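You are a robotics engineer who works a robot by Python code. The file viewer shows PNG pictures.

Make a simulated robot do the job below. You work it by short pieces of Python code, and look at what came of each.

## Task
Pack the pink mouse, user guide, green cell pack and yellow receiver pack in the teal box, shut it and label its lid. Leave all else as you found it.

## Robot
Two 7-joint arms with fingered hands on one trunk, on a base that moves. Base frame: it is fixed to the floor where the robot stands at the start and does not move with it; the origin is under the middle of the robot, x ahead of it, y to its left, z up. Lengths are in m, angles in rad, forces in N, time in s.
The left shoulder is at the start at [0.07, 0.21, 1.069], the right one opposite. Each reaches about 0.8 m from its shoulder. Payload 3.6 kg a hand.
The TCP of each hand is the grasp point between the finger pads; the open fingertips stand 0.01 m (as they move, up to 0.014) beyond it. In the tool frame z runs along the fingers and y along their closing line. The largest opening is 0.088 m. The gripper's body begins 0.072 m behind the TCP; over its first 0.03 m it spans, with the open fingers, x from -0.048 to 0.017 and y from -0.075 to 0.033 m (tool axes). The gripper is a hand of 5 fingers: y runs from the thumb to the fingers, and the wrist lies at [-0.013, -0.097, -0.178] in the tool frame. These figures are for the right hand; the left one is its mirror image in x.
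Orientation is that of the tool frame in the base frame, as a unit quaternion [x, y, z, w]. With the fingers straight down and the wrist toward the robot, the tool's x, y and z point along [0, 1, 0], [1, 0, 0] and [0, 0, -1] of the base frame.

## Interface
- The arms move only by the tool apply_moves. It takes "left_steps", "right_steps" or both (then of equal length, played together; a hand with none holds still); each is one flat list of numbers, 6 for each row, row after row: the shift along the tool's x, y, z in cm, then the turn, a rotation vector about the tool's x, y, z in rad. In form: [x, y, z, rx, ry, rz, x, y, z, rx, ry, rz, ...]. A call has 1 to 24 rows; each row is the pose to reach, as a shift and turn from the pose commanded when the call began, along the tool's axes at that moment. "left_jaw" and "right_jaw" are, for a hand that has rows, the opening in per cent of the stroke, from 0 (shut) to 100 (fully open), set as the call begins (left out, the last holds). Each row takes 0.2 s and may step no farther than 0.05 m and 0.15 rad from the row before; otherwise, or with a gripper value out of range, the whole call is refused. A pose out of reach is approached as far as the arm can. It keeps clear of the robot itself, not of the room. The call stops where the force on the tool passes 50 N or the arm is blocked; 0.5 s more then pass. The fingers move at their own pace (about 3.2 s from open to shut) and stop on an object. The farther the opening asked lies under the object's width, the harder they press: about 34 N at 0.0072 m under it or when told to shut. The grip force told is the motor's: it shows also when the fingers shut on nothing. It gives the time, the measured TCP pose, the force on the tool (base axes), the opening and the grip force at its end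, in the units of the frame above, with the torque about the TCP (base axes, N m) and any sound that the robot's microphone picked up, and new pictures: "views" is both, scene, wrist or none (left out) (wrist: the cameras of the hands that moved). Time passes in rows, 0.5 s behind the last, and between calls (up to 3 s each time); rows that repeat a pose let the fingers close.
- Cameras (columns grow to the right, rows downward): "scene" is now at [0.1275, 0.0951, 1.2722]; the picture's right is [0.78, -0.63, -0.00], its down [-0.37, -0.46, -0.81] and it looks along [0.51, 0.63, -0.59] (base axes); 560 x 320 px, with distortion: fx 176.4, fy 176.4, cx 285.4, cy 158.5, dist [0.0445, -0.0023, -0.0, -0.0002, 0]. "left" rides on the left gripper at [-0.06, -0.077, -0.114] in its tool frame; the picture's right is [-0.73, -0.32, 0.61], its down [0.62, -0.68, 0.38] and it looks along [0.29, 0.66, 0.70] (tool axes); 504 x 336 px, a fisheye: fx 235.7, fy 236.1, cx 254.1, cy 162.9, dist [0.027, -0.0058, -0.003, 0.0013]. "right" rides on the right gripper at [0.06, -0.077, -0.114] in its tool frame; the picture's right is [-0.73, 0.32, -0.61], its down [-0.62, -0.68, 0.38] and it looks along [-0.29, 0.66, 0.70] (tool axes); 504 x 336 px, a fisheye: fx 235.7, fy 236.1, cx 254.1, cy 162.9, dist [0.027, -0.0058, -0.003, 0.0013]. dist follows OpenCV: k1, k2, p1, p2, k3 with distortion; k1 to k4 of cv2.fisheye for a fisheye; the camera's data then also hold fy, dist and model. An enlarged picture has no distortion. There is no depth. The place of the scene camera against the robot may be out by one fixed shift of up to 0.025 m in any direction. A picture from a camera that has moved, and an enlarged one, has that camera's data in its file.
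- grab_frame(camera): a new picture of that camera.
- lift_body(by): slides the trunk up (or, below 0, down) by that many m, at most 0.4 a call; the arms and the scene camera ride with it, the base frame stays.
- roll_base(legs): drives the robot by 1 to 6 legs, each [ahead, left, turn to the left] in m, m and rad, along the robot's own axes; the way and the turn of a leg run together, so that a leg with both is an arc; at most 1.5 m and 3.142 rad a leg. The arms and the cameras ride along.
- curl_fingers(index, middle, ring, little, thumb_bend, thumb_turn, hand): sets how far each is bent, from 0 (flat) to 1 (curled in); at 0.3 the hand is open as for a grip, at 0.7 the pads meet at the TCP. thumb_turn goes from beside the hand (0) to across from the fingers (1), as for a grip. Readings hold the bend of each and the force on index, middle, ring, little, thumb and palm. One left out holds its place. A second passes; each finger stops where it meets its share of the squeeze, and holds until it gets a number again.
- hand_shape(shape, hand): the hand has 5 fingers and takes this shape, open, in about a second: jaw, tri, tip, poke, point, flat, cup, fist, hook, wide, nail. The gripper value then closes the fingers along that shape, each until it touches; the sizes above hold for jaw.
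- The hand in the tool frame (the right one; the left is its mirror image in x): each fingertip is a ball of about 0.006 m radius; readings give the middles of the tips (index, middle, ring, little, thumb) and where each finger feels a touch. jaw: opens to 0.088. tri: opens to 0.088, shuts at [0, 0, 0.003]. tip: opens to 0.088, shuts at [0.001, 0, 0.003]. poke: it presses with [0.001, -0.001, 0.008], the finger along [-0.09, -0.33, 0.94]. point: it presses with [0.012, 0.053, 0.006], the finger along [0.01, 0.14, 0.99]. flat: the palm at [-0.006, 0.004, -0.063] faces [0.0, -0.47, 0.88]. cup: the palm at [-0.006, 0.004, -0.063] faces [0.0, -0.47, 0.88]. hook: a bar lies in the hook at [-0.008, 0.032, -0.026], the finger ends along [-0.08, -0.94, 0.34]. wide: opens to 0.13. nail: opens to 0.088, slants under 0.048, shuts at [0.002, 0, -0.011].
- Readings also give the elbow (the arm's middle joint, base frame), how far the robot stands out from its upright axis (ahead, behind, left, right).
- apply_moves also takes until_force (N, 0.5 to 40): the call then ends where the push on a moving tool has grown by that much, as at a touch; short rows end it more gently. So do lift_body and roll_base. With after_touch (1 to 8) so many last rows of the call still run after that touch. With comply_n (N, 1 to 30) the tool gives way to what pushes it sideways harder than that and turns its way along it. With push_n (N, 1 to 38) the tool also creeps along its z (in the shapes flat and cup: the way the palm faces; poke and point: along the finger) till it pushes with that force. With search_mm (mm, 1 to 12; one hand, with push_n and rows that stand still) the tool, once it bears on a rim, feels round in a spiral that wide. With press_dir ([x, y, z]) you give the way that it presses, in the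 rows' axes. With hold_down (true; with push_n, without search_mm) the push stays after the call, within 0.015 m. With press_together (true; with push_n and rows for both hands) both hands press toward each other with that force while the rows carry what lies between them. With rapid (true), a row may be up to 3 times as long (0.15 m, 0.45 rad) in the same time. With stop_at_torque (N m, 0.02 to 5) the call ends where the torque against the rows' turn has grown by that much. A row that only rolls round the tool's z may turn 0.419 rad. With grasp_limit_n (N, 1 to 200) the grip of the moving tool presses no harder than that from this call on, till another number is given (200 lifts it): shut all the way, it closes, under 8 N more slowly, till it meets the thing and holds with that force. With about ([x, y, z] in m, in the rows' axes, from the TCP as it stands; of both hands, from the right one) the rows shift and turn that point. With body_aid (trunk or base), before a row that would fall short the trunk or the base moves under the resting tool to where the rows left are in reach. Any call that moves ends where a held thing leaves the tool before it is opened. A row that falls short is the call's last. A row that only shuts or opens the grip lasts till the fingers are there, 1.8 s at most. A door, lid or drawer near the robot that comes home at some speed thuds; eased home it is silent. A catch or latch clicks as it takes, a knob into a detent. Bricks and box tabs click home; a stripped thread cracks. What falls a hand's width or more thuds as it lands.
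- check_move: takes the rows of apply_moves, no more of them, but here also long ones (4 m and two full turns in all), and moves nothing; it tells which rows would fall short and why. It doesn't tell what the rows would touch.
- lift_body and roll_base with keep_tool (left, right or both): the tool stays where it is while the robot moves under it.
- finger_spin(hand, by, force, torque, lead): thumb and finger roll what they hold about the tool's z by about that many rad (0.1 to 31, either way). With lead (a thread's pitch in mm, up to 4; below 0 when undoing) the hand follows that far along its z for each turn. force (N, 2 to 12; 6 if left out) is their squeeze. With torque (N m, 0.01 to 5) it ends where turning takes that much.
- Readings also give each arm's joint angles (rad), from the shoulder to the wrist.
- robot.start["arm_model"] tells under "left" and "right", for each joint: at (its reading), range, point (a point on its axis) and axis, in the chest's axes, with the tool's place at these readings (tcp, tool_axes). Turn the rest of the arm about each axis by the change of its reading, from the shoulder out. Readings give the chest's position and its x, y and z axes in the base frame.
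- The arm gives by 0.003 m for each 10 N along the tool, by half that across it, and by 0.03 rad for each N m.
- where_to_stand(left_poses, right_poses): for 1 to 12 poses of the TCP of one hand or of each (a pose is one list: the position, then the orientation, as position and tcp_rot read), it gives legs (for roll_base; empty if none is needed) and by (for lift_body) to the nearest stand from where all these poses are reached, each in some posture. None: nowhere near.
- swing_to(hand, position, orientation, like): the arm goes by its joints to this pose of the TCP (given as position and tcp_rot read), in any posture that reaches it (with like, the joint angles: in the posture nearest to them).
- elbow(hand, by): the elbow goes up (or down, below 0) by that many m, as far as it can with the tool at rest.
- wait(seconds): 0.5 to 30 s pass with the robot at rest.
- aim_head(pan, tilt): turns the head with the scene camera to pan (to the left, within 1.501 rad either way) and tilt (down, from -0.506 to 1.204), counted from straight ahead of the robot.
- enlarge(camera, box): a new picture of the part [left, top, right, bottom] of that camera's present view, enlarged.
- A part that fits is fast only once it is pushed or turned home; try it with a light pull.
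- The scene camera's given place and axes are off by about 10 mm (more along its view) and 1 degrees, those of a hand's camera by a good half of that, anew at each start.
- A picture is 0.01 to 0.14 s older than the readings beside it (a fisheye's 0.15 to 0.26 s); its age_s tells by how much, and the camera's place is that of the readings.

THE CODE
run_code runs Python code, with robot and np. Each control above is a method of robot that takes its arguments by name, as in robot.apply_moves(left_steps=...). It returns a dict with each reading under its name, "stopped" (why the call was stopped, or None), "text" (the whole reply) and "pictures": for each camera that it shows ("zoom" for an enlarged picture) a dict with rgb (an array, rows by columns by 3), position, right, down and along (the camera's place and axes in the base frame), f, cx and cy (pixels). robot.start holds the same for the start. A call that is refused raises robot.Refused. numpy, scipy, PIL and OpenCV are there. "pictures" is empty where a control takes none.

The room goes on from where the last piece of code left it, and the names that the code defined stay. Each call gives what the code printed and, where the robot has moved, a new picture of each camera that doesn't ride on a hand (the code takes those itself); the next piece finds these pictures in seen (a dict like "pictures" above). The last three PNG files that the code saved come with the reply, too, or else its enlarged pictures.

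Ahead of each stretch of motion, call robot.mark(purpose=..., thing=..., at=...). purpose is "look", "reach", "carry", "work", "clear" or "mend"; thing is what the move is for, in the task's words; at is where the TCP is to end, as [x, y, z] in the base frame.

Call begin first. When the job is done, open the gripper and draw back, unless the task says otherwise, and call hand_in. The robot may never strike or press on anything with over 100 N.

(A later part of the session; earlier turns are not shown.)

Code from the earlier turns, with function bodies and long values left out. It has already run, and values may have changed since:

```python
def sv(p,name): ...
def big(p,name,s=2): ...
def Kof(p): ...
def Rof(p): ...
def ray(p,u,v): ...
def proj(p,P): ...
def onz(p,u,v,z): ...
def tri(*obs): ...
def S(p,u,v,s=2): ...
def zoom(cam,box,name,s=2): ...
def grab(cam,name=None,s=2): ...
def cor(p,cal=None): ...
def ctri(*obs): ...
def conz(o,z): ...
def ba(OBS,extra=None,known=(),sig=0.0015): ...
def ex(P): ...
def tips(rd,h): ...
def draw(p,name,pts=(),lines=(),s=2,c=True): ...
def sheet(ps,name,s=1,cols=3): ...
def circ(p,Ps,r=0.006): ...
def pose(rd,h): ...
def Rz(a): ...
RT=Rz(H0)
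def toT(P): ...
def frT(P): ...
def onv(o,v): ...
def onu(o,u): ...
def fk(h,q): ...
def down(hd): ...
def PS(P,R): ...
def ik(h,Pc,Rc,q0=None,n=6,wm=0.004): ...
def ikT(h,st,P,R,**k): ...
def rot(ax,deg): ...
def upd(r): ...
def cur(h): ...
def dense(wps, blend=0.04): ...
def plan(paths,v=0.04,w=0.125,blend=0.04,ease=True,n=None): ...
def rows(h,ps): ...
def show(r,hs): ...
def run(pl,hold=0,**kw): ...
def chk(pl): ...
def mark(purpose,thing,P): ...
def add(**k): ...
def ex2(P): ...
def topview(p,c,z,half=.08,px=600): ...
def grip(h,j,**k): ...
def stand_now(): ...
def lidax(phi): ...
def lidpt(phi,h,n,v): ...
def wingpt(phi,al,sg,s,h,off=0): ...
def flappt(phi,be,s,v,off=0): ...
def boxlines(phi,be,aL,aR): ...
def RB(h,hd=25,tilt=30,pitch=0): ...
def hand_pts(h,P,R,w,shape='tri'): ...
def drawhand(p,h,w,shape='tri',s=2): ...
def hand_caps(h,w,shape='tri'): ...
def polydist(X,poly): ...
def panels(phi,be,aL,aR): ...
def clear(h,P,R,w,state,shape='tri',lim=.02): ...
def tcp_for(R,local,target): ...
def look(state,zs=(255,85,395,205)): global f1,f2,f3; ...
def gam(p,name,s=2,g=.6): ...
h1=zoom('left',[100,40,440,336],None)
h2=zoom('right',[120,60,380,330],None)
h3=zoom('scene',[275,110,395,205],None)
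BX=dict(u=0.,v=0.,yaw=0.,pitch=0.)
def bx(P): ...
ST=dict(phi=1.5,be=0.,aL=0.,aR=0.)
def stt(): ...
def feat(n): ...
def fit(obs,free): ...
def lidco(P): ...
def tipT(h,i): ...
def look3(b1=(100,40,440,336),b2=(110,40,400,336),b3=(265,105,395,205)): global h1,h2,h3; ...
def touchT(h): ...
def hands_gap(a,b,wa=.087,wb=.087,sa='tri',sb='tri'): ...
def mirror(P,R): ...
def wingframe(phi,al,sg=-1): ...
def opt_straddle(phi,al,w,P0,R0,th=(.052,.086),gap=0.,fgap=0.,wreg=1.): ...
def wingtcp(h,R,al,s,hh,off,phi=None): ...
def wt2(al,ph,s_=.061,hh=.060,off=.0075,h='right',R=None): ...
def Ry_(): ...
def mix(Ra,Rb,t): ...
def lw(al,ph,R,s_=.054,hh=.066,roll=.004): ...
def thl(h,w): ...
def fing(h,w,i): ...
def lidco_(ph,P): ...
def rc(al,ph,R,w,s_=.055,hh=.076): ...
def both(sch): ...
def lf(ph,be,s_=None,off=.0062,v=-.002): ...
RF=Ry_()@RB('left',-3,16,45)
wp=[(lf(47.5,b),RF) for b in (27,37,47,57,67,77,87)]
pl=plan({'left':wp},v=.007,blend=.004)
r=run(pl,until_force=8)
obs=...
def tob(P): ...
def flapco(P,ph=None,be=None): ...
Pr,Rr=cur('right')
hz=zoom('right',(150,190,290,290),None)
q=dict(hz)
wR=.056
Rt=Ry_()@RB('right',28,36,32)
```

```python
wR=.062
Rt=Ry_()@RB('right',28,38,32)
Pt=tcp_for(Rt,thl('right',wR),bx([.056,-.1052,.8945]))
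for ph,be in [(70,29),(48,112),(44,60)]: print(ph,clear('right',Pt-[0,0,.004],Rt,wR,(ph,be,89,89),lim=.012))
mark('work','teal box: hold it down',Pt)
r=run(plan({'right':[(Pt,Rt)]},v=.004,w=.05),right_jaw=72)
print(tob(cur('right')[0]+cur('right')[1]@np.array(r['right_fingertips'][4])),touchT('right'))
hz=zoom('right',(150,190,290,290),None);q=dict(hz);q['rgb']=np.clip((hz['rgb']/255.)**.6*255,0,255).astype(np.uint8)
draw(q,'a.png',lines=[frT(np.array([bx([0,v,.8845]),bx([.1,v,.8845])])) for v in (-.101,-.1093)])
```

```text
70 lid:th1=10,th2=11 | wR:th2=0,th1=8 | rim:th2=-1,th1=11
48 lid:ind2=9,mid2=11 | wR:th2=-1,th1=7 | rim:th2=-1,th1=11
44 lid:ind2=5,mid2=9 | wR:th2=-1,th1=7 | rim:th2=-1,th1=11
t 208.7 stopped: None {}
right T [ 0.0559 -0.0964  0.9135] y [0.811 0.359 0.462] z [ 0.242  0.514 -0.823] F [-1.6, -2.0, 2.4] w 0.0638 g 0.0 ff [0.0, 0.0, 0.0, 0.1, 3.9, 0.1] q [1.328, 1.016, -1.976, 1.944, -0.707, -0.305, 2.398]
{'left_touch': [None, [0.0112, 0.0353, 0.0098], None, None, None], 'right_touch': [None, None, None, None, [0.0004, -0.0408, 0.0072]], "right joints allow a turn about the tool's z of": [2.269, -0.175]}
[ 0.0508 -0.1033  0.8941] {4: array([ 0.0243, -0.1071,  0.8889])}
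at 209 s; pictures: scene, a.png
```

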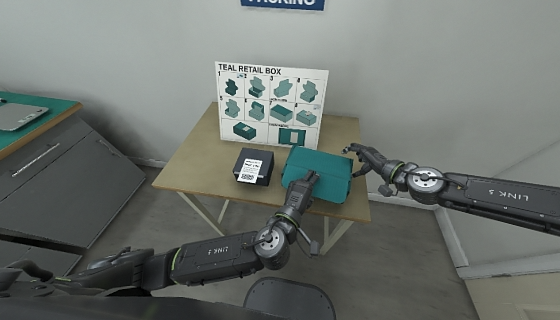

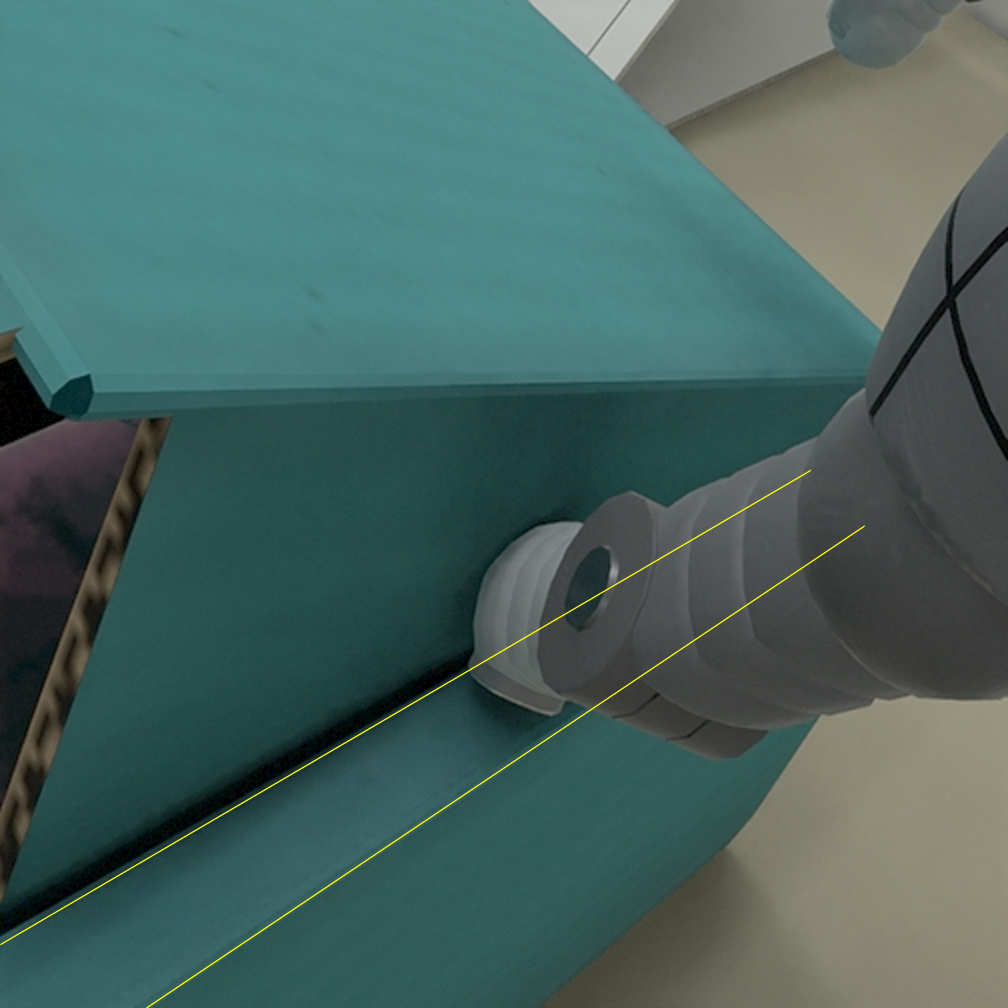

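```python
d=cur('right')[1].T@np.array([0,0,-1.])
r=upd(robot.apply_moves(right_steps=[0.]*6*4,push_n=10,hold_down=True,press_dir=[float(x) for x in d]));show(r,['right','left'])
print(tob(cur('right')[0]+cur('right')[1]@np.array(r['right_fingertips'][4])),touchT('right'),r['right_fingertips'])
hz=zoom('right',(150,190,290,290),None);q=dict(hz);q['rgb']=np.clip((hz['rgb']/255.)**.6*255,0,255).astype(np.uint8)
draw(q,'a.png',lines=[frT(np.array([bx([0,v,.8845]),bx([.1,v,.8845])])) for v in (-.101,-.1093)])
wL=.012
RF=Ry_()@RB('left',0,8,58);q=r['left_joint angles']
def lf(ph,be,s,off=.0068,v=-.04,R=None,w=None):
    R=RF if R is None else R;w=wL if w is None else w
    c=flappt(ph,be,s,v,off);n=flappt(ph,be,s,v,off+1)-c;a,b=fing('left',w,0),fing('left',w,1)
    return tcp_for(R,(a+b)/2,c)+n*abs((R@(a-b))@n)/2
for ph,be in [(50,30),(50,50),(50,70),(50,90),(49,112)]:
    Q=lf(ph,be,.064);q,e,el=ikT('left',stand_now(),Q,RF,n=1,q0=q)
    print(' ',ph,be,Q.round(3),flapco(Q+RF@thl('left',wL),ph,be),clear('left',Q,RF,wL,(ph,be,87,90),lim=.02),hands_gap((Q,RF),cur('right'),wL,.064),q.round(2),round(e,4))
```

```text
t 210.2 stopped: None {}
right T [ 0.0564 -0.099   0.9123] y [0.814 0.359 0.457] z [ 0.237  0.514 -0.825] F [-3.5, -1.1, 10.4] w 0.0605 g 0.0 ff [0.0, 0.0, 0.1, 0.0, 10.3, 0.0] q [1.326, 1.016, -1.976, 1.939, -0.705, -0.3, 2.398]
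left T [-0.0523  0.0057  0.9145] y [ 0.706 -0.044  0.706] z [ 0.647 -0.364 -0.67 ] F [-0.2, -0.9, 0.6] w 0.0575 g 0.1 ff [0.0, 1.2, 0.0, 0.0, 0.1, 0.1] q [0.166, 0.536, -1.194, 2.173, -0.991, -0.984, 1.555]
{'left_mean force': [-0.07, -0.29, 1.47], 'left_touch': [None, [0.0105, 0.0349, 0.01], None, None, None], 'right_mean force': [-2.93, -1.1, 7.55], 'right_still pressing with': 10, 'right_touch': [None, None, None, None, [-0.003, -0.039, 0.0083]], "right joints allow a turn about the tool's z of": [2.269, -0.175]}
[ 0.0542 -0.1061  0.8946] {4: array([ 0.0282, -0.1111,  0.8866])} [[0.0072, 0.0375, 0.0034], [-0.0073, 0.0379, 0.0018], [-0.0217, -0.0057, -0.0468], [-0.0303, -0.0068, -0.0521], [0.001, -0.0368, 0.0015]]
  50 30 [-0.056 -0.032  0.975] [ 0.0739 -0.0399 -0.0147] flap:mid2=-1,ind2=0,th2=6 (82, 'ind1', 'cam') [-0.11  0.22 -0.98  2.16 -1.31 -0.77  1.24] 0.0
  50 50 [-0.058 -0.031  0.954] [ 0.0808 -0.0399 -0.0097] flap:mid2=-1,ind2=1,th2=2 (83, 'ind1', 'cam') [-0.12  0.24 -0.99  2.1  -1.39 -0.77  1.35] 0.0
  50 70 [-0.053 -0.032  0.932] [ 0.0857 -0.0399 -0.0027] flap:mid2=-1,th2=0,ind2=1 (84, 'ind0', 'cam') [-0.11  0.25 -0.99  2.03 -1.46 -0.76  1.46] 0.0
  50 90 [-0.041 -0.034  0.913] [ 0.0879 -0.0399  0.0054] flap:mid2=-1,ind2=1,th2=3 (81, 'ind2', 'th1') [-0.07  0.24 -1.    1.94 -1.49 -0.76  1.55] 0.0
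  49 112 [-0.021 -0.037  0.901] [ 0.0872 -0.0399  0.0141] flap:mid2=-1,mid1=1,ind2=1 | rim:th2=0,th1=16,mid2=18 (66, 'ind2', 'th2') [-0.01  0.23 -1.    1.86 -1.49 -0.76  1.61] 0.0
at 210 s; pictures: scene, a.png
```

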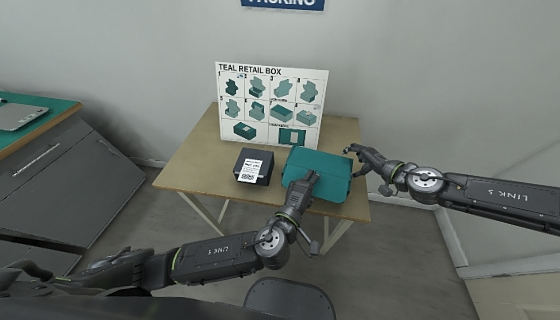

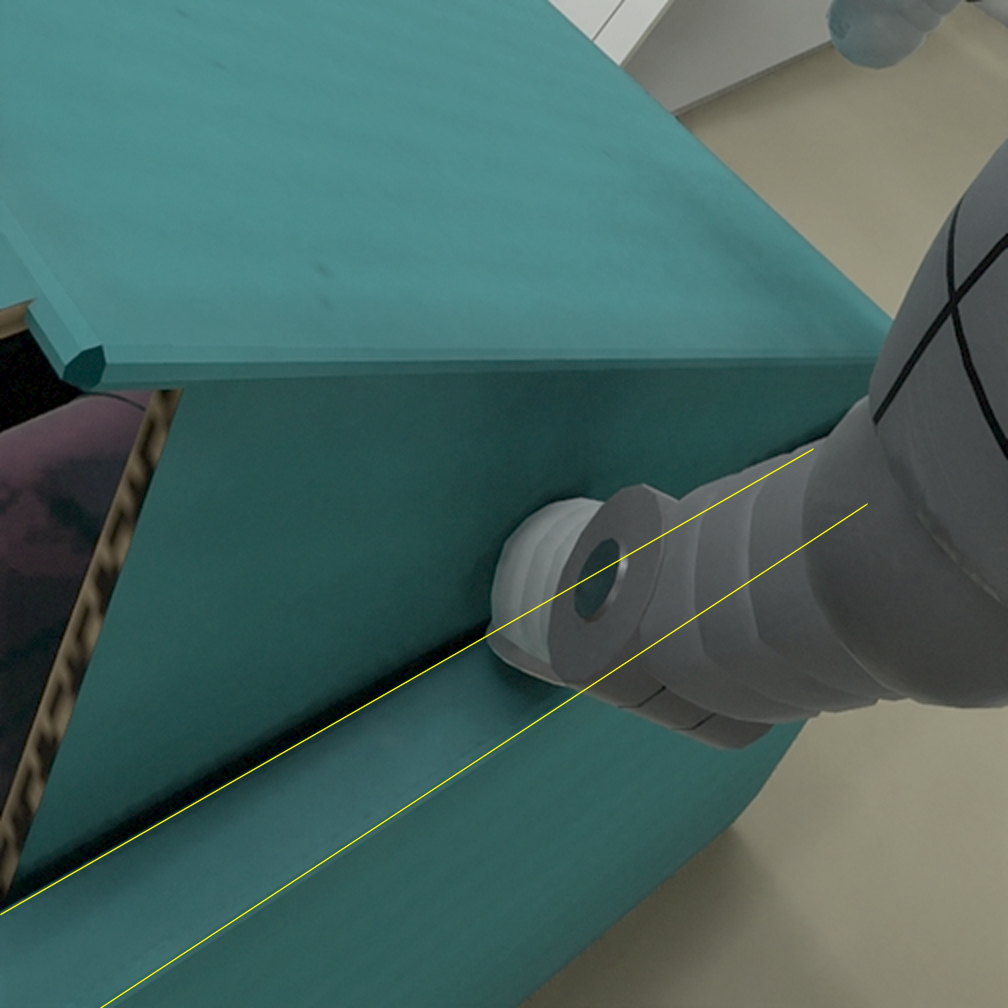

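```python
P0,R0=cur('left');w0=.058
seq=[]
n=11
for i in range(1,n+1):
    t=min(1,i/9);t2=i/n;w=max(wL,w0-.0055*i)
    ph=69.5-19.5*t2;s=.015+.053*min(1,i/7);v=.001-.041*t2;R=mix(R0,RF,t2)
    Q=lf(ph,29.5,s,off=.0075,v=v,R=R,w=w);seq.append((Q,R))
    print(round(ph,1),Q.round(3),round(w,3),clear('left',Q,R,w,(ph,29.5,87,90),lim=.012))
pl={'left':seq};c=chk(pl)
```

```text
67.7 [-0.049  0.004  0.917] 0.053 flap:ring1=-2,ring2=-1,mid2=0
66.0 [-0.053  0.001  0.922] 0.047 flap:ring1=-2,ring2=-1,mid2=0
64.2 [-0.056 -0.002  0.927] 0.042 flap:ring1=-2,ring2=-1,mid2=0
62.4 [-0.06  -0.005  0.934] 0.036 flap:mid2=0,ring1=2,ind2=2
60.6 [-0.064 -0.008  0.94 ] 0.031 flap:mid2=0,ind2=2,ring1=6
58.9 [-0.068 -0.011  0.947] 0.025 flap:mid2=0,ind2=2,ring1=11
57.1 [-0.072 -0.014  0.955] 0.02 flap:mid2=0,ind2=2,th2=11
55.3 [-0.068 -0.019  0.962] 0.014 flap:mid2=0,ind2=1,th2=6
53.5 [-0.065 -0.023  0.968] 0.012 flap:mid2=0,ind2=1,th2=4
51.8 [-0.062 -0.027  0.973] 0.012 flap:mid2=0,ind2=1,th2=5
50.0 [-0.06  -0.031  0.977] 0.012 flap:mid2=0,ind2=1,th2=5
11 rows: every row is in reach
left fingertips at the last pose, as now bent (base frame): [[0.632, 0.085, 1.004], [0.631, 0.1, 1.002], [0.567, 0.11, 0.992], [0.561, 0.12, 0.993], [0.592, 0.086, 0.942]]
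at 210 s; pictures: scene
```

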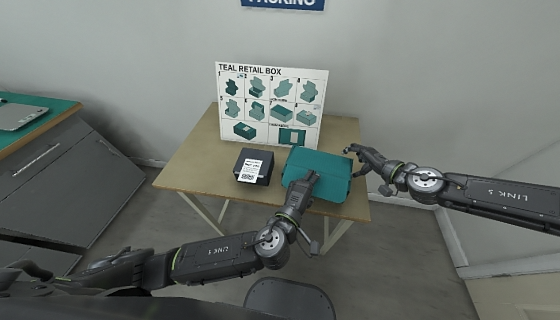

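```python
mark('mend','teal box: tuck flap',seq[-1][0])
r=run(pl,left_jaw=15)
ST.update(phi=50,be=30)
print(seq[-1][0],touchT('left'),r['left_fingertips'],r['right_contact_force'],r['right_finger forces'])
look3(b1=(140,60,400,320))
```

```text
t 213.1 stopped: None {}
left T [-0.0582 -0.0296  0.9753] y [ 0.527 -0.076  0.846] z [ 0.808 -0.264 -0.527] F [-0.4, 1.0, 0.6] w 0.0122 g 0.0 ff [0.0, 0.0, 0.1, 0.1, 0.1, 0.0] q [0.182, 0.368, -1.264, 2.178, -1.225, -1.096, 1.363]
{'right_still pressing with': 10, 'right_touch': [None, None, None, None, [-0.0046, -0.0394, 0.008]], "left joints allow a turn about the tool's z of": [3.491, -1.047]}
[-0.0595 -0.031   0.9774] {} [[-0.0068, 0.0121, 0.0027], [0.0074, 0.0133, 0.0029], [0.0217, -0.0062, -0.046], [0.0305, -0.0067, -0.0525], [-0.0002, -0.0139, 0.0036]] [0.3, 1.3, 9.3] [0.1, 0.0, 0.1, 0.0, 10.9, 0.1]
at 213 s; pictures: scene, a.png, b.png, c.png
```

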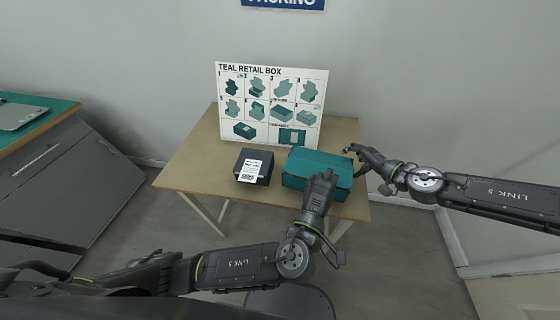

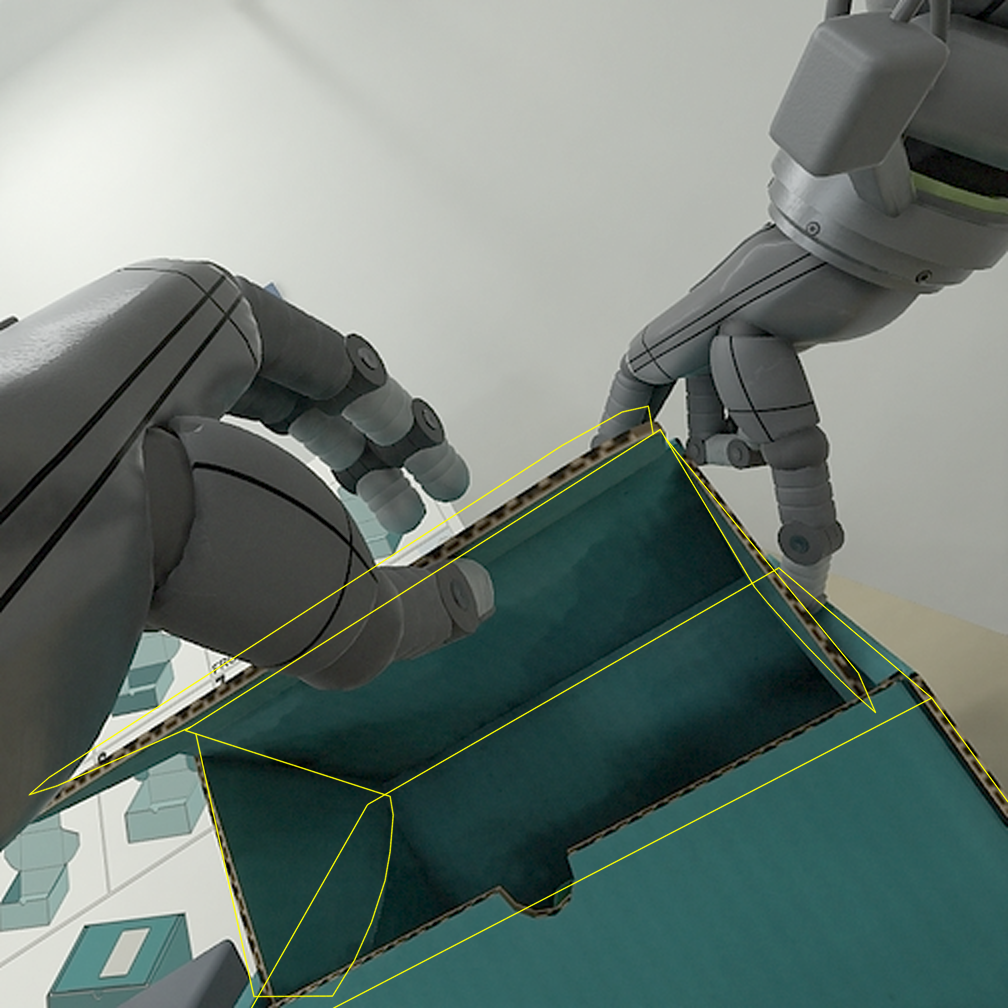

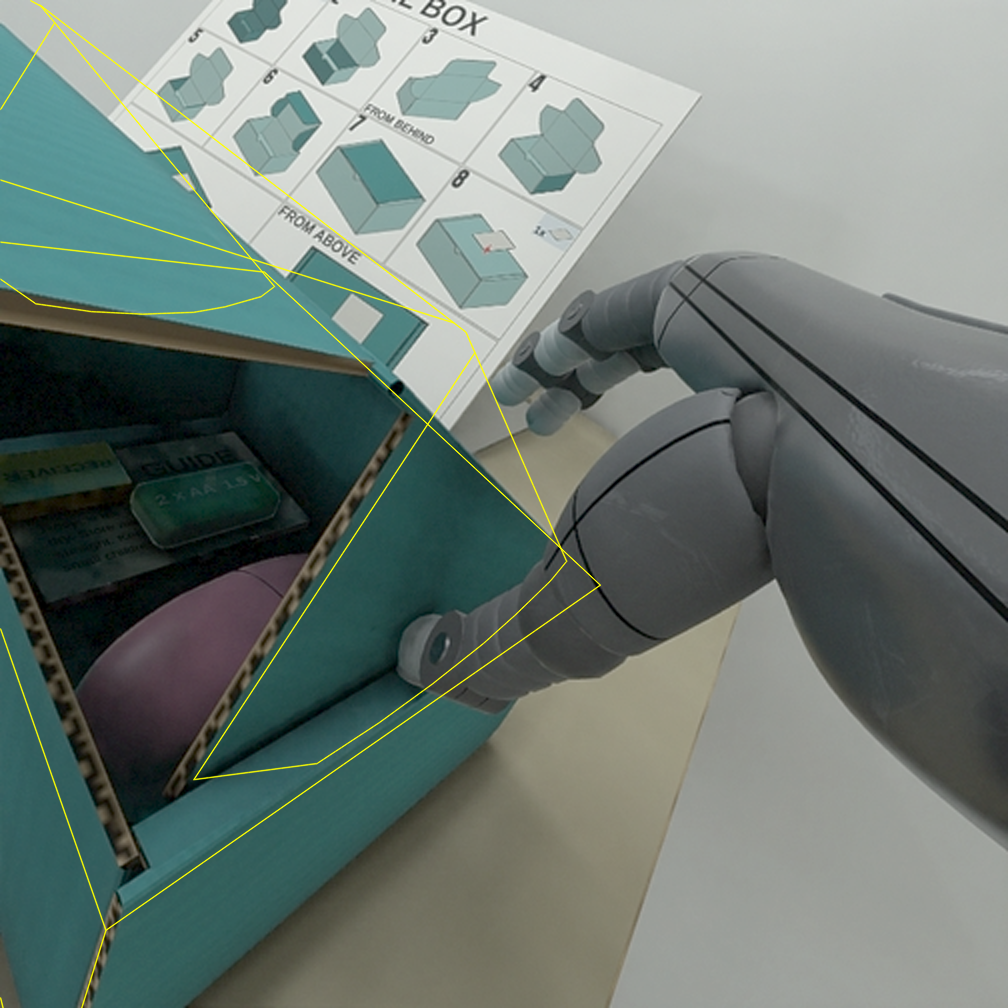

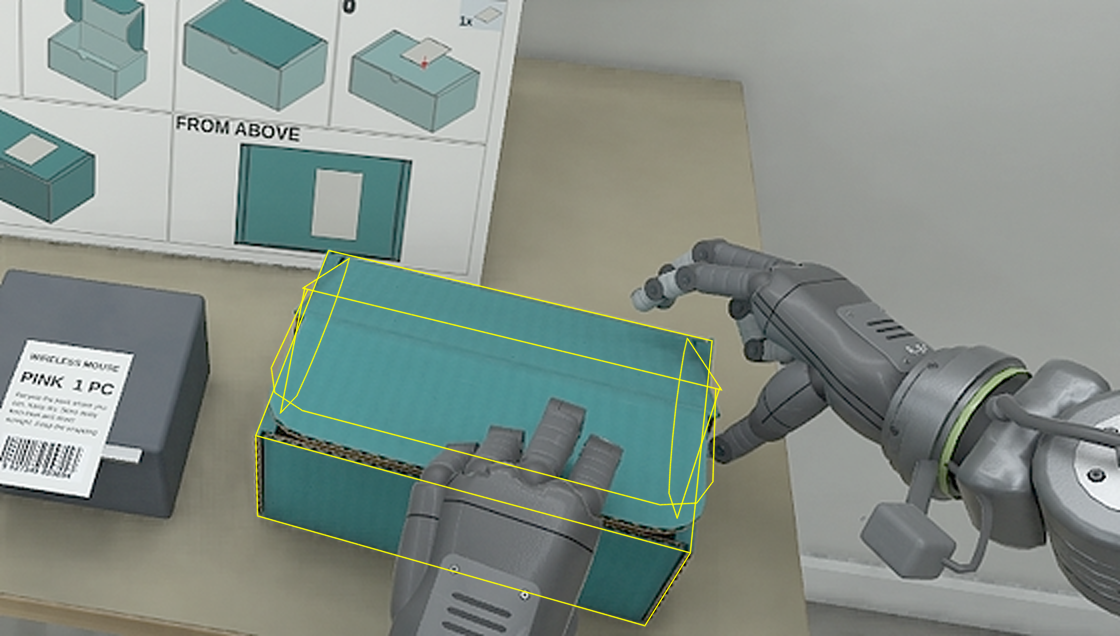

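```python
obs=[('FRB',S(h3,642,625)),('FLB',S(h3,261,516)),('FRT',S(h3,689,551)),('FLT',S(h3,259,436)),('front',S(h2,5,545)),('front',S(h2,128,860)),('front',S(h1,300,985)),('front',S(h1,890,682)),('CR',S(h1,677,443)),('CR',S(h2,397,387)),('CL',S(h3,296,313)),('CR',S(h3,717,413)),('tip',S(h1,440,552)),('tip',S(h1,600,449)),('tip',S(h1,150,735)),('tip',S(h3,350,453)),('tip',S(h3,630,526)),('WRa',S(h2,172,795))]
fit(obs,['u','v','yaw','phi','be','aR'])
P0,R0=cur('left')
for i in (0,1,4): print(i,flapco(P0+R0@np.array(r['left_fingertips'][i])))
# edge line from left + scene cameras
def edgeline(a,b):
    pl_=[]
    for p,(x1,y1),(x2,y2) in (a,b):
        o1=S(p,x1,y1);o2=S(p,x2,y2);c,d1=ray(cor(o1[0]),o1[1],o1[2]);_,d2=ray(cor(o2[0]),o2[1],o2[2]);pl_.append((toT(c),np.cross(d1,d2)@RT))
    ax=Ry_()[:,1];A=np.array([pl_[0][1],pl_[1][1],ax]);return np.linalg.solve(A,[pl_[0][1]@pl_[0][0],pl_[1][1]@pl_[1][0],ax@P0])
Ee=edgeline((h1,(150,735),(600,449)),(h3,(350,453),(630,526)));print(Ee,flapco(Ee),R0.T@(Ee-P0))
```

```text
{'u': -0.0124, 'v': -0.0075, 'yaw': -7.8983, 'pitch': 0.0, 'phi': 55.3094, 'be': 21.617, 'aL': 87, 'aR': 90.7006} [('FRB', 2.1), ('FLB', 1.7), ('FRT', 1.1), ('FLT', 1.4), ('front', 2.8), ('front', 2.4), ('front', 7.6), ('front', 5.3), ('CR', 4.0), ('CR', 1.9), ('CL', 1.2), ('CR', 1.1), ('tip', 0.8), ('tip', 0.9), ('tip', 1.2), ('tip', 4.0), ('tip', 3.7), ('WRa', 0.3)]
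0 [ 0.0637 -0.0443  0.0142]
1 [ 0.0611 -0.0303  0.0146]
4 [ 0.0705 -0.0378 -0.011 ]
[-0.0716 -0.0277  0.9751] [ 0.0824 -0.0371  0.0001] [-0.0017 -0.0074 -0.0112]
at 213 s; pictures: none, as the robot has not moved
```

```python
wL=.0135
def Rf(be): return Ry_()@RB('left',0,8,np.interp(be,[22,40,80,95,112],[58,56,68,66,58]))
sch=[(55,22,.0625),(54.5,32,.064),(54,42,.0645),(54,52,.0645),(54,60,.0645),(54,67,.0645)]
wp=[(lf(ph,be,s,v=-.038,R=Rf(be)),Rf(be)) for ph,be,s in sch]
for (ph,be,s),(Q,R) in zip(sch,wp): print(ph,be,Q.round(3),flapco(Q+R@thl('left',wL),ph,be),clear('left',Q,R,wL,(ph,be,87,90),lim=.01))
pl=plan({'left':wp},v=.006,blend=.004);c=chk(pl)
mark('work','teal box: tuck flap',wp[-1][0])
r=run(pl,until_force=9)
ST.update(phi=54,be=67)
print(wp[-1][0],touchT('left'),r['left_fingertips'],r['right_contact_force'],r['right_finger forces'])
look3(b1=(140,60,400,320))
```

```text
55 22 [-0.06  -0.03   0.969] [ 0.0717 -0.0379 -0.0167] flap:mid2=-1,ind2=0,th2=8
54.5 32 [-0.063 -0.029  0.96 ] [ 0.0775 -0.0379 -0.0144] flap:mid2=-1,ind2=0,th2=6
54 42 [-0.064 -0.029  0.95 ] [ 0.0815 -0.0379 -0.0117] flap:mid2=-1,ind2=0,th2=4
54 52 [-0.063 -0.029  0.939] [ 0.0836 -0.0379 -0.0094] flap:mid2=-1,ind2=1,th2=3
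54 60 [-0.06 -0.03  0.93] [ 0.0852 -0.0379 -0.0074] flap:mid2=-1,ind2=1,th2=2
54 67 [-0.057 -0.03   0.922] [ 0.0864 -0.0379 -0.0055] flap:mid2=-1,ind2=1,th2=2
11 rows: every row is in reach
left fingertips at the last pose, as now bent (base frame): [[0.619, 0.083, 0.931], [0.619, 0.098, 0.931], [0.566, 0.109, 0.934], [0.56, 0.119, 0.935], [0.608, 0.088, 0.908]]
t 216.2 stopped: None {}
left T [-0.0602 -0.0285  0.9198] y [ 0.43  -0.06   0.901] z [ 0.866 -0.254 -0.431] F [-1.8, -0.6, 2.2] w 0.0148 g 0.2 ff [0.1, 2.7, 0.0, 0.0, 0.5, 0.1] q [0.171, 0.375, -1.328, 1.932, -1.522, -1.103, 1.691]
{'left_touch': [None, [0.0116, 0.0109, 0.0095], None, None, [0.0004, -0.0147, -0.0184]], 'right_still pressing with': 10, 'right_touch': [None, None, None, None, [-0.0038, -0.0396, 0.0075]], "left joints allow a turn about the tool's z of": [3.665, -1.222]}
[-0.0573 -0.0302  0.922 ] {1: array([-0.0443, -0.0204,  0.9249]), 4: array([-0.0824, -0.0226,  0.9145])} [[-0.0068, 0.0121, 0.0027], [0.0074, 0.0133, 0.0029], [0.0217, -0.0062, -0.046], [0.0305, -0.0067, -0.0525], [0.0003, -0.0143, 0.0016]] [1.2, 1.7, 10.0] [0.0, 0.0, 0.0, 0.1, 10.4, 0.0]
at 216 s; pictures: scene, a.png, b.png, c.png
```

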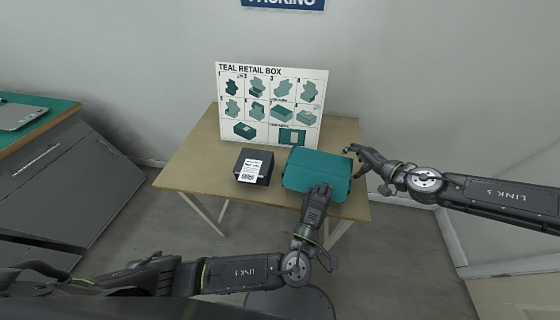

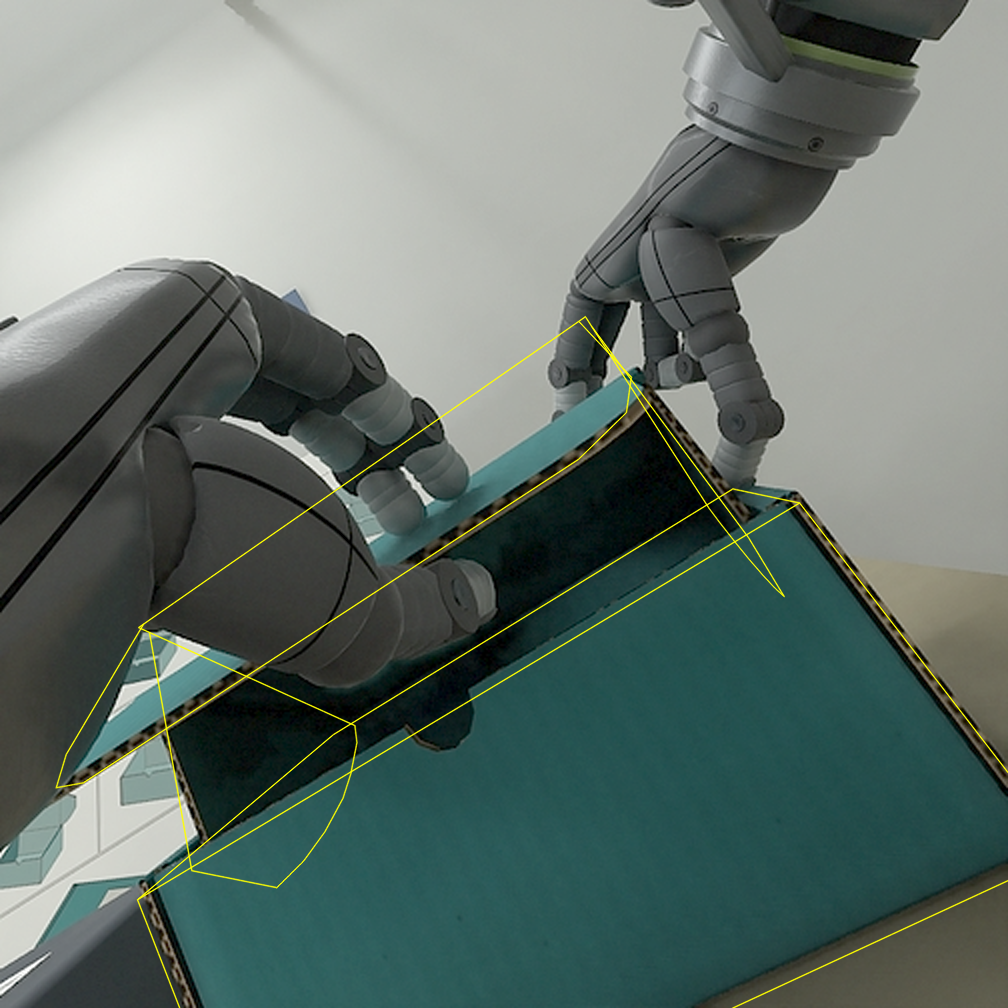

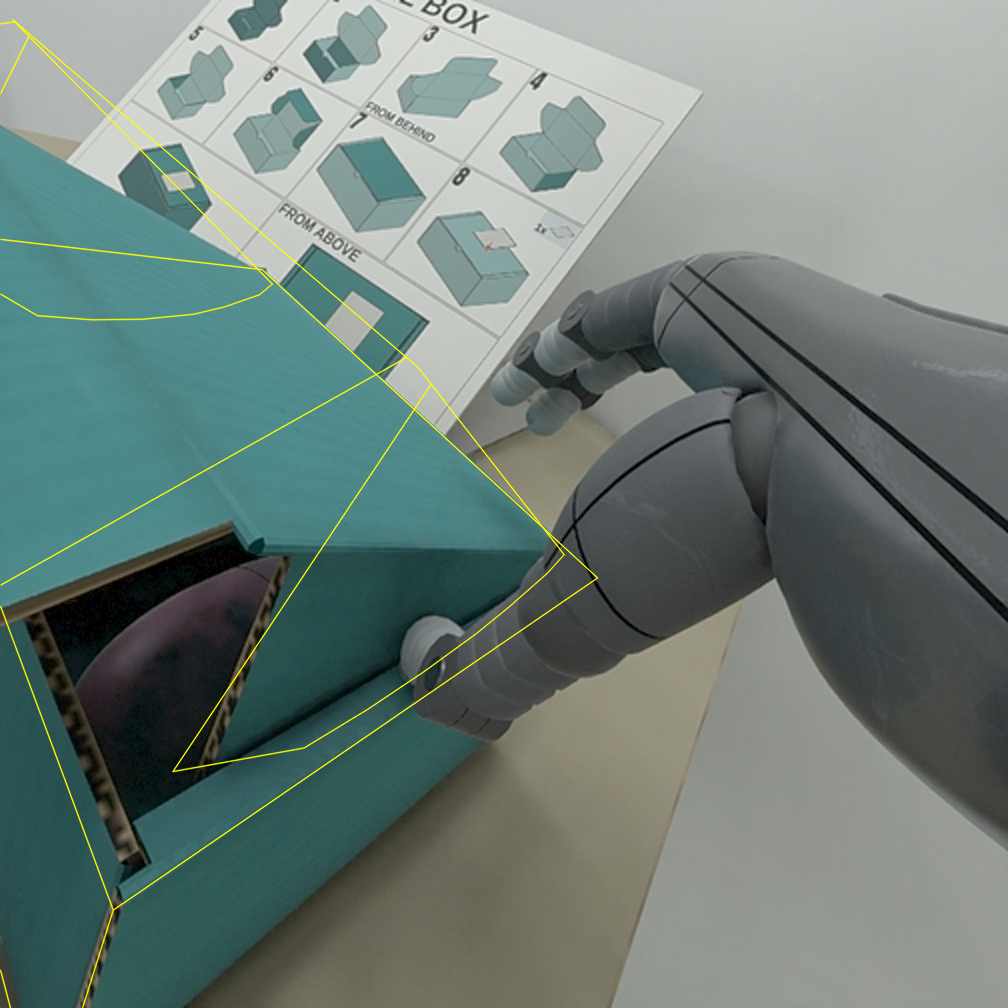

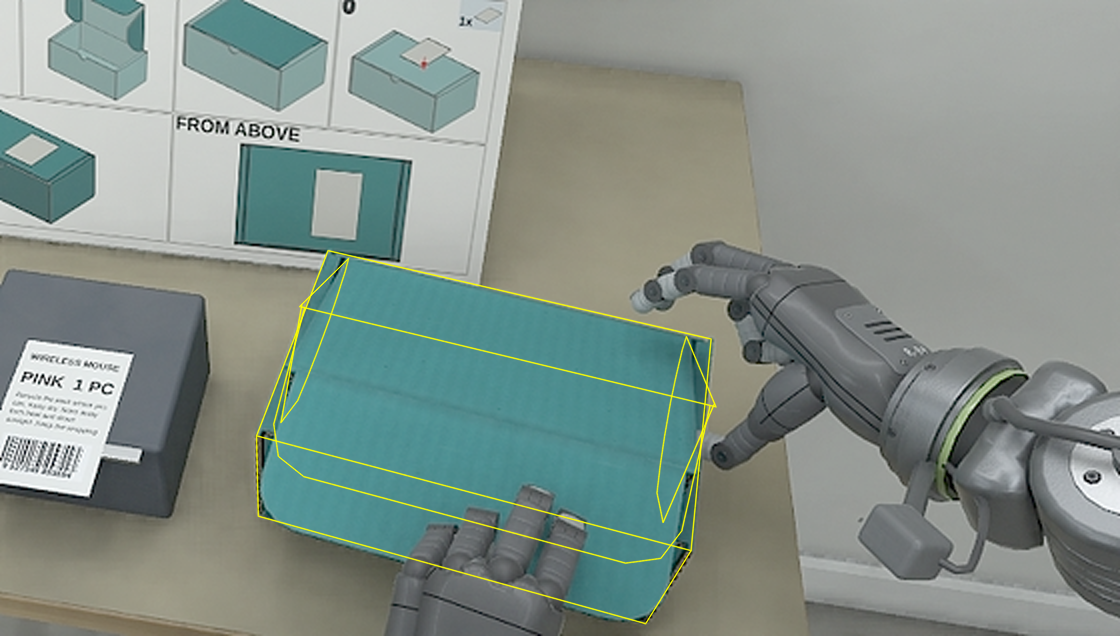

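```python
ST.update(phi=69,be=33)
obs=[('FRB',S(h3,642,625)),('FLB',S(h3,261,516)),('FRT',S(h3,689,551)),('FLT',S(h3,259,436)),('front',S(h2,35,622)),('front',S(h2,128,858)),('CR',S(h1,639,370)),('CR',S(h2,256,546)),('CL',S(h3,291,371)),('CR',S(h3,689,472)),('tip',S(h1,440,545)),('tip',S(h1,520,492)),('tip',S(h1,150,733)),('tip',S(h3,350,555))]
fit(obs,['u','v','yaw','phi','be'])
P0,R0=cur('left')
for k,t in touchT('left').items(): print(k,flapco(t))
def ontool(p,px,x,h='left'):
    P0,R0=cur(h);o=S(p,*px);c,d=ray(cor(o[0]),o[1],o[2]);c=R0.T@(toT(c)-P0);d=R0.T@(d@RT);return c+d*(x-c[0])/d[0]
for n,px,x in [('PIP',(363,360),-.017),('DIP',(428,420),-.0145),('tip',(440,473),-.007),('mtip',(396,507),.007),('thIP',(460,600),-.008),('thtip',(472,588),0)]: print(n,ontool(h1,px,x))
for a,b,r_,n in hand_caps('left',.0135):
    if n[:3] in('ind','mid') or n[:2]=='th': print(n,a,b)
hz=zoom('left',(200,130,290,230),None);q=dict(hz);q['rgb']=np.clip((hz['rgb']/255.)**.6*255,0,255).astype(np.uint8);draw(q,'a.png')
hz2=grab('right','b.png',2)
```

```text
{'u': -0.0126, 'v': -0.0076, 'yaw': -7.7209, 'pitch': 0.0, 'phi': 68.6643, 'be': 30.1959, 'aL': 87, 'aR': 90.7006} [('FRB', 2.3), ('FLB', 1.7), ('FRT', 1.2), ('FLT', 1.3), ('front', 2.5), ('front', 2.2), ('CR', 4.1), ('CR', 1.8), ('CL', 1.4), ('CR', 2.5), ('tip', 0.1), ('tip', 0.2), ('tip', 0.4), ('tip', 5.2)]
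1 [ 0.0402 -0.0257  0.0011]
4 [ 0.0788 -0.0329 -0.0034]
PIP [-0.017   0.0299 -0.0273]
DIP [-0.0145  0.0257 -0.0035]
tip [-0.007   0.0194  0.0069]
mtip [0.007  0.0189 0.0059]
thIP [-0.008  -0.0186 -0.0105]
thtip [ 0.     -0.0066  0.0126]
ind0 [-0.011  0.02  -0.068] [-0.0089  0.0336 -0.0295]
ind1 [-0.0089  0.0336 -0.0295] [-0.0076  0.0251 -0.0071]
ind2 [-0.0076  0.0251 -0.0071] [-0.007   0.0128  0.003 ]
mid0 [ 0.007  0.023 -0.068] [ 0.007   0.0393 -0.0262]
mid1 [ 0.007   0.0393 -0.0262] [ 0.007   0.0272 -0.0033]
mid2 [ 0.007   0.0272 -0.0033] [0.007  0.0128 0.0035]
th0 [-0.002 -0.024 -0.078] [-0.0012 -0.0253 -0.0444]
th1 [-0.0012 -0.0253 -0.0444] [-0.0004 -0.0212 -0.0156]
th2 [-0.0004 -0.0212 -0.0156] [-0.     -0.0128  0.002 ]
at 216 s; pictures: a.png, b.png
```

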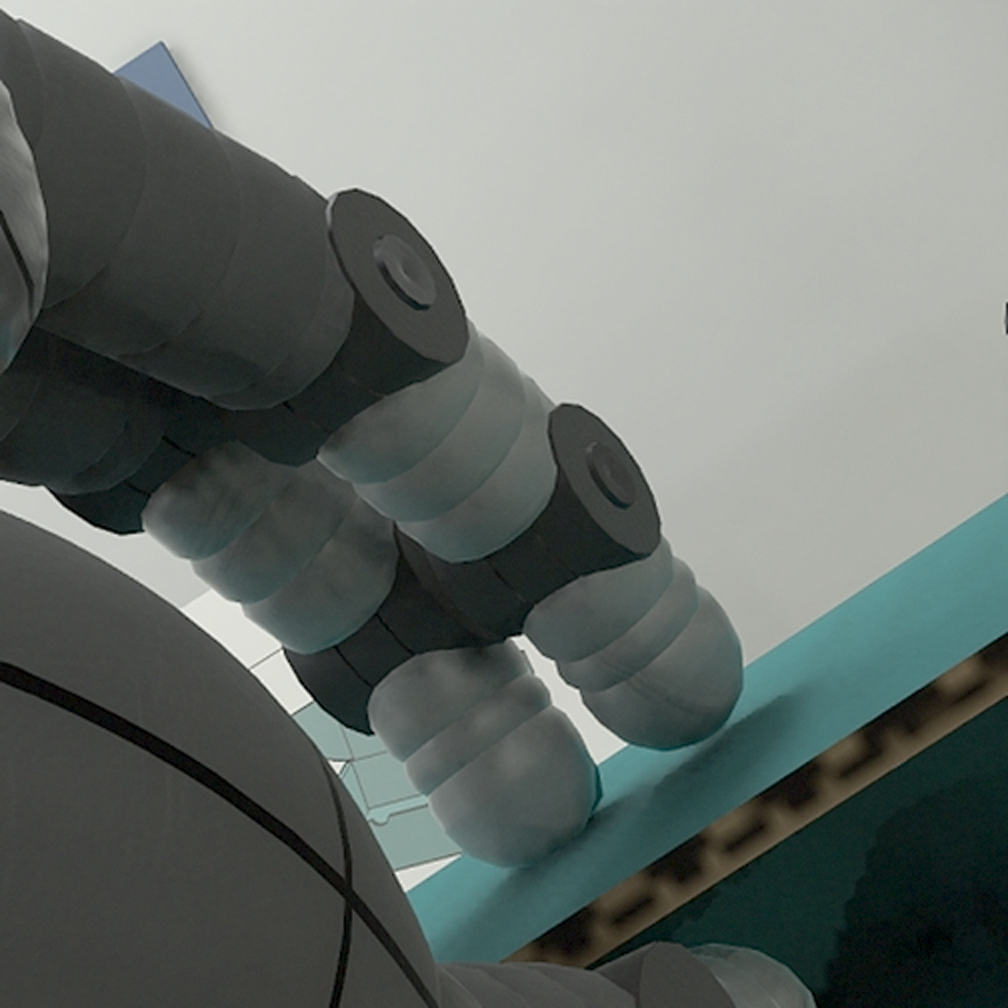

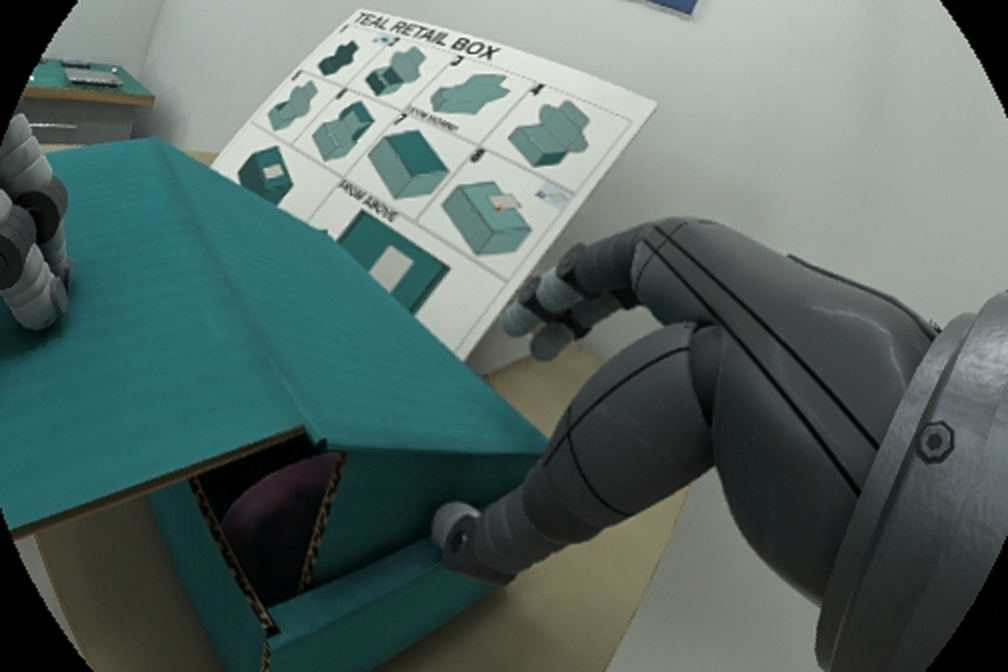

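```python
ck=np.array([0,.018,.003])
def Re(p): return Ry_()@RB('left',0,6,p)
def le(ph,be,p,gap=0.,v=-.045):
    R=Re(p);return tcp_for(R,ck,flappt(ph,be,.0785,v)-gap*Ry_()[:,0]),R
P0,R0=cur('left');q=r['left_joint angles']
wp=[]
for ph,be,s,p in [(66,24,.052,62),(62,22,.064,54),(57,22,.074,44),(55,22,.088,34)]:
    R=Re(p);wp.append((lf(ph,be,s,off=.007,v=-.042,R=R),R));print(clear('left',*wp[-1],wL,(ph,be,87,90),lim=.012))
Qe=le(55,22,27,gap=.014);wp.append((Qe[0]+[-.002,0,.008],Qe[1]));print(clear('left',*wp[-1],wL,(55,22,87,90),lim=.02))
pl=plan({'left':wp},v=.010,w=.08,blend=.008);c=chk(pl)
for P,R in pl['left']:
    q,e,el=ikT('left',stand_now(),P,R,n=1,q0=q);print(P.round(3),q.round(2),round(e,4))
for ph,be,p in [(55,22,27),(56,40,27),(56,60,30),(53,85,34),(46,112,36)]:
    Q,R=le(ph,be,p);q,e,el=ikT('left',stand_now(),Q,R,n=1,q0=q);print(ph,be,Q.round(3),clear('left',Q,R,0,(ph,be,87,90),lim=.012),hands_gap((Q,R),cur('right'),0,.064),q.round(2),round(e,4))
```

```text
flap:mid2=-1,ind2=0,ring1=4
flap:mid2=-1,ind2=0,th2=5
flap:mid2=-1,ind2=0,th2=9
flap:mid2=4,ind2=6
flap:mid1=12,mid2=12,ind2=16
11 rows: every row is in reach
left fingertips at the last pose, as now bent (base frame): [[0.585, 0.068, 0.982], [0.584, 0.083, 0.981], [0.543, 0.095, 1.014], [0.539, 0.105, 1.018], [0.561, 0.072, 0.97]]
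[-0.062 -0.031  0.925] [-0.11  0.26 -1.03  1.95 -1.69 -0.82  1.66] 0.0
[-0.065 -0.033  0.933] [-0.13  0.24 -1.02  1.99 -1.64 -0.81  1.57] 0.0
[-0.069 -0.033  0.941] [-0.16  0.22 -1.01  2.06 -1.49 -0.8   1.4 ] 0.0
[-0.072 -0.033  0.949] [-0.18  0.19 -0.99  2.14 -1.34 -0.81  1.22] 0.0
[-0.075 -0.033  0.957] [-0.2   0.16 -0.97  2.2  -1.19 -0.84  1.05] 0.0
[-0.077 -0.032  0.965] [-0.21  0.11 -0.95  2.25 -1.06 -0.89  0.89] 0.0001
[-0.08  -0.032  0.971] [-0.23  0.06 -0.93  2.3  -0.95 -0.95  0.74] 0.0001
[-0.085 -0.031  0.976] [-0.25  0.   -0.91  2.34 -0.87 -1.01  0.62] 0.0001
[-0.09  -0.031  0.978] [-0.28 -0.06 -0.9   2.37 -0.81 -1.08  0.51] 0.0001
[-0.099 -0.032  0.978] [-0.32 -0.12 -0.89  2.39 -0.78 -1.14  0.42] 0.0002
[-0.102 -0.032  0.977] [-0.33 -0.15 -0.89  2.39 -0.77 -1.16  0.39] 0.0002
55 22 [-0.086 -0.034  0.969] flap:mid2=-3,mid1=-3,ind2=2 (75, 'ind1', 'cam') [-0.27 -0.14 -0.86  2.35 -0.73 -1.16  0.42] 0.0002
56 40 [-0.089 -0.034  0.941] flap:mid1=-3,mid2=-3,ind2=2 (76, 'ind0', 'cam') [-0.28 -0.06 -0.86  2.3  -0.74 -1.1   0.52] 0.0001
56 60 [-0.081 -0.035  0.914] flap:mid1=-4,mid2=-3,ind2=1 (81, 'ind0', 'cam') [-0.24  0.03 -0.87  2.21 -0.8  -1.01  0.69] 0.0001
53 85 [-0.059 -0.038  0.895] flap:mid1=-5,mid2=-4,ind2=1 (82, 'ind0', 'cam') [-0.16  0.09 -0.89  2.09 -0.86 -0.93  0.87] 0.0001
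46 112 [-0.026 -0.042  0.892] flap:mid1=-6,mid2=-5,ind1=-1 | rim:th2=1,mid2=1,ind2=3 (61, 'ind1', 'th2') [-0.05  0.1  -0.89  2.   -0.84 -0.91  0.94] 0.0
at 216 s; pictures: scene
```

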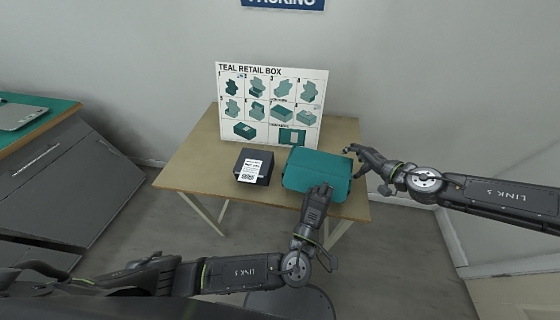

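```python
mark('mend','teal box: tuck flap',wp[-1][0])
r=run(pl)
ST.update(phi=55,be=22)
print(wp[-1][0],touchT('left'),r['right_contact_force'],r['right_finger forces'],tob(cur('right')[0]+cur('right')[1]@np.array(r['right_fingertips'][4])))
look3(b1=(140,60,400,320))
```

```text
t 219.0 stopped: None {}
left T [-0.1002 -0.0351  0.9774] y [ 0.883 -0.125  0.452] z [ 0.43  -0.169 -0.887] F [0.2, -0.7, 0.6] w 0.0134 g 0.0 ff [0.0, 0.0, 0.0, 0.0, 0.0, 0.0] q [-0.052, 0.031, -1.031, 2.389, -0.73, -1.403, 0.641]
{'right_still pressing with': 10, 'right_touch': [None, None, None, None, [-0.0037, -0.0401, 0.0072]], "left joints allow a turn about the tool's z of": [4.538, 0.0]}
[-0.1019 -0.0321  0.9771] {} [-0.7, 1.1, 10.1] [0.0, 0.0, 0.0, 0.0, 10.9, 0.0] [ 0.0548 -0.1054  0.8949]
at 219 s; pictures: scene, a.png, b.png, c.png
```

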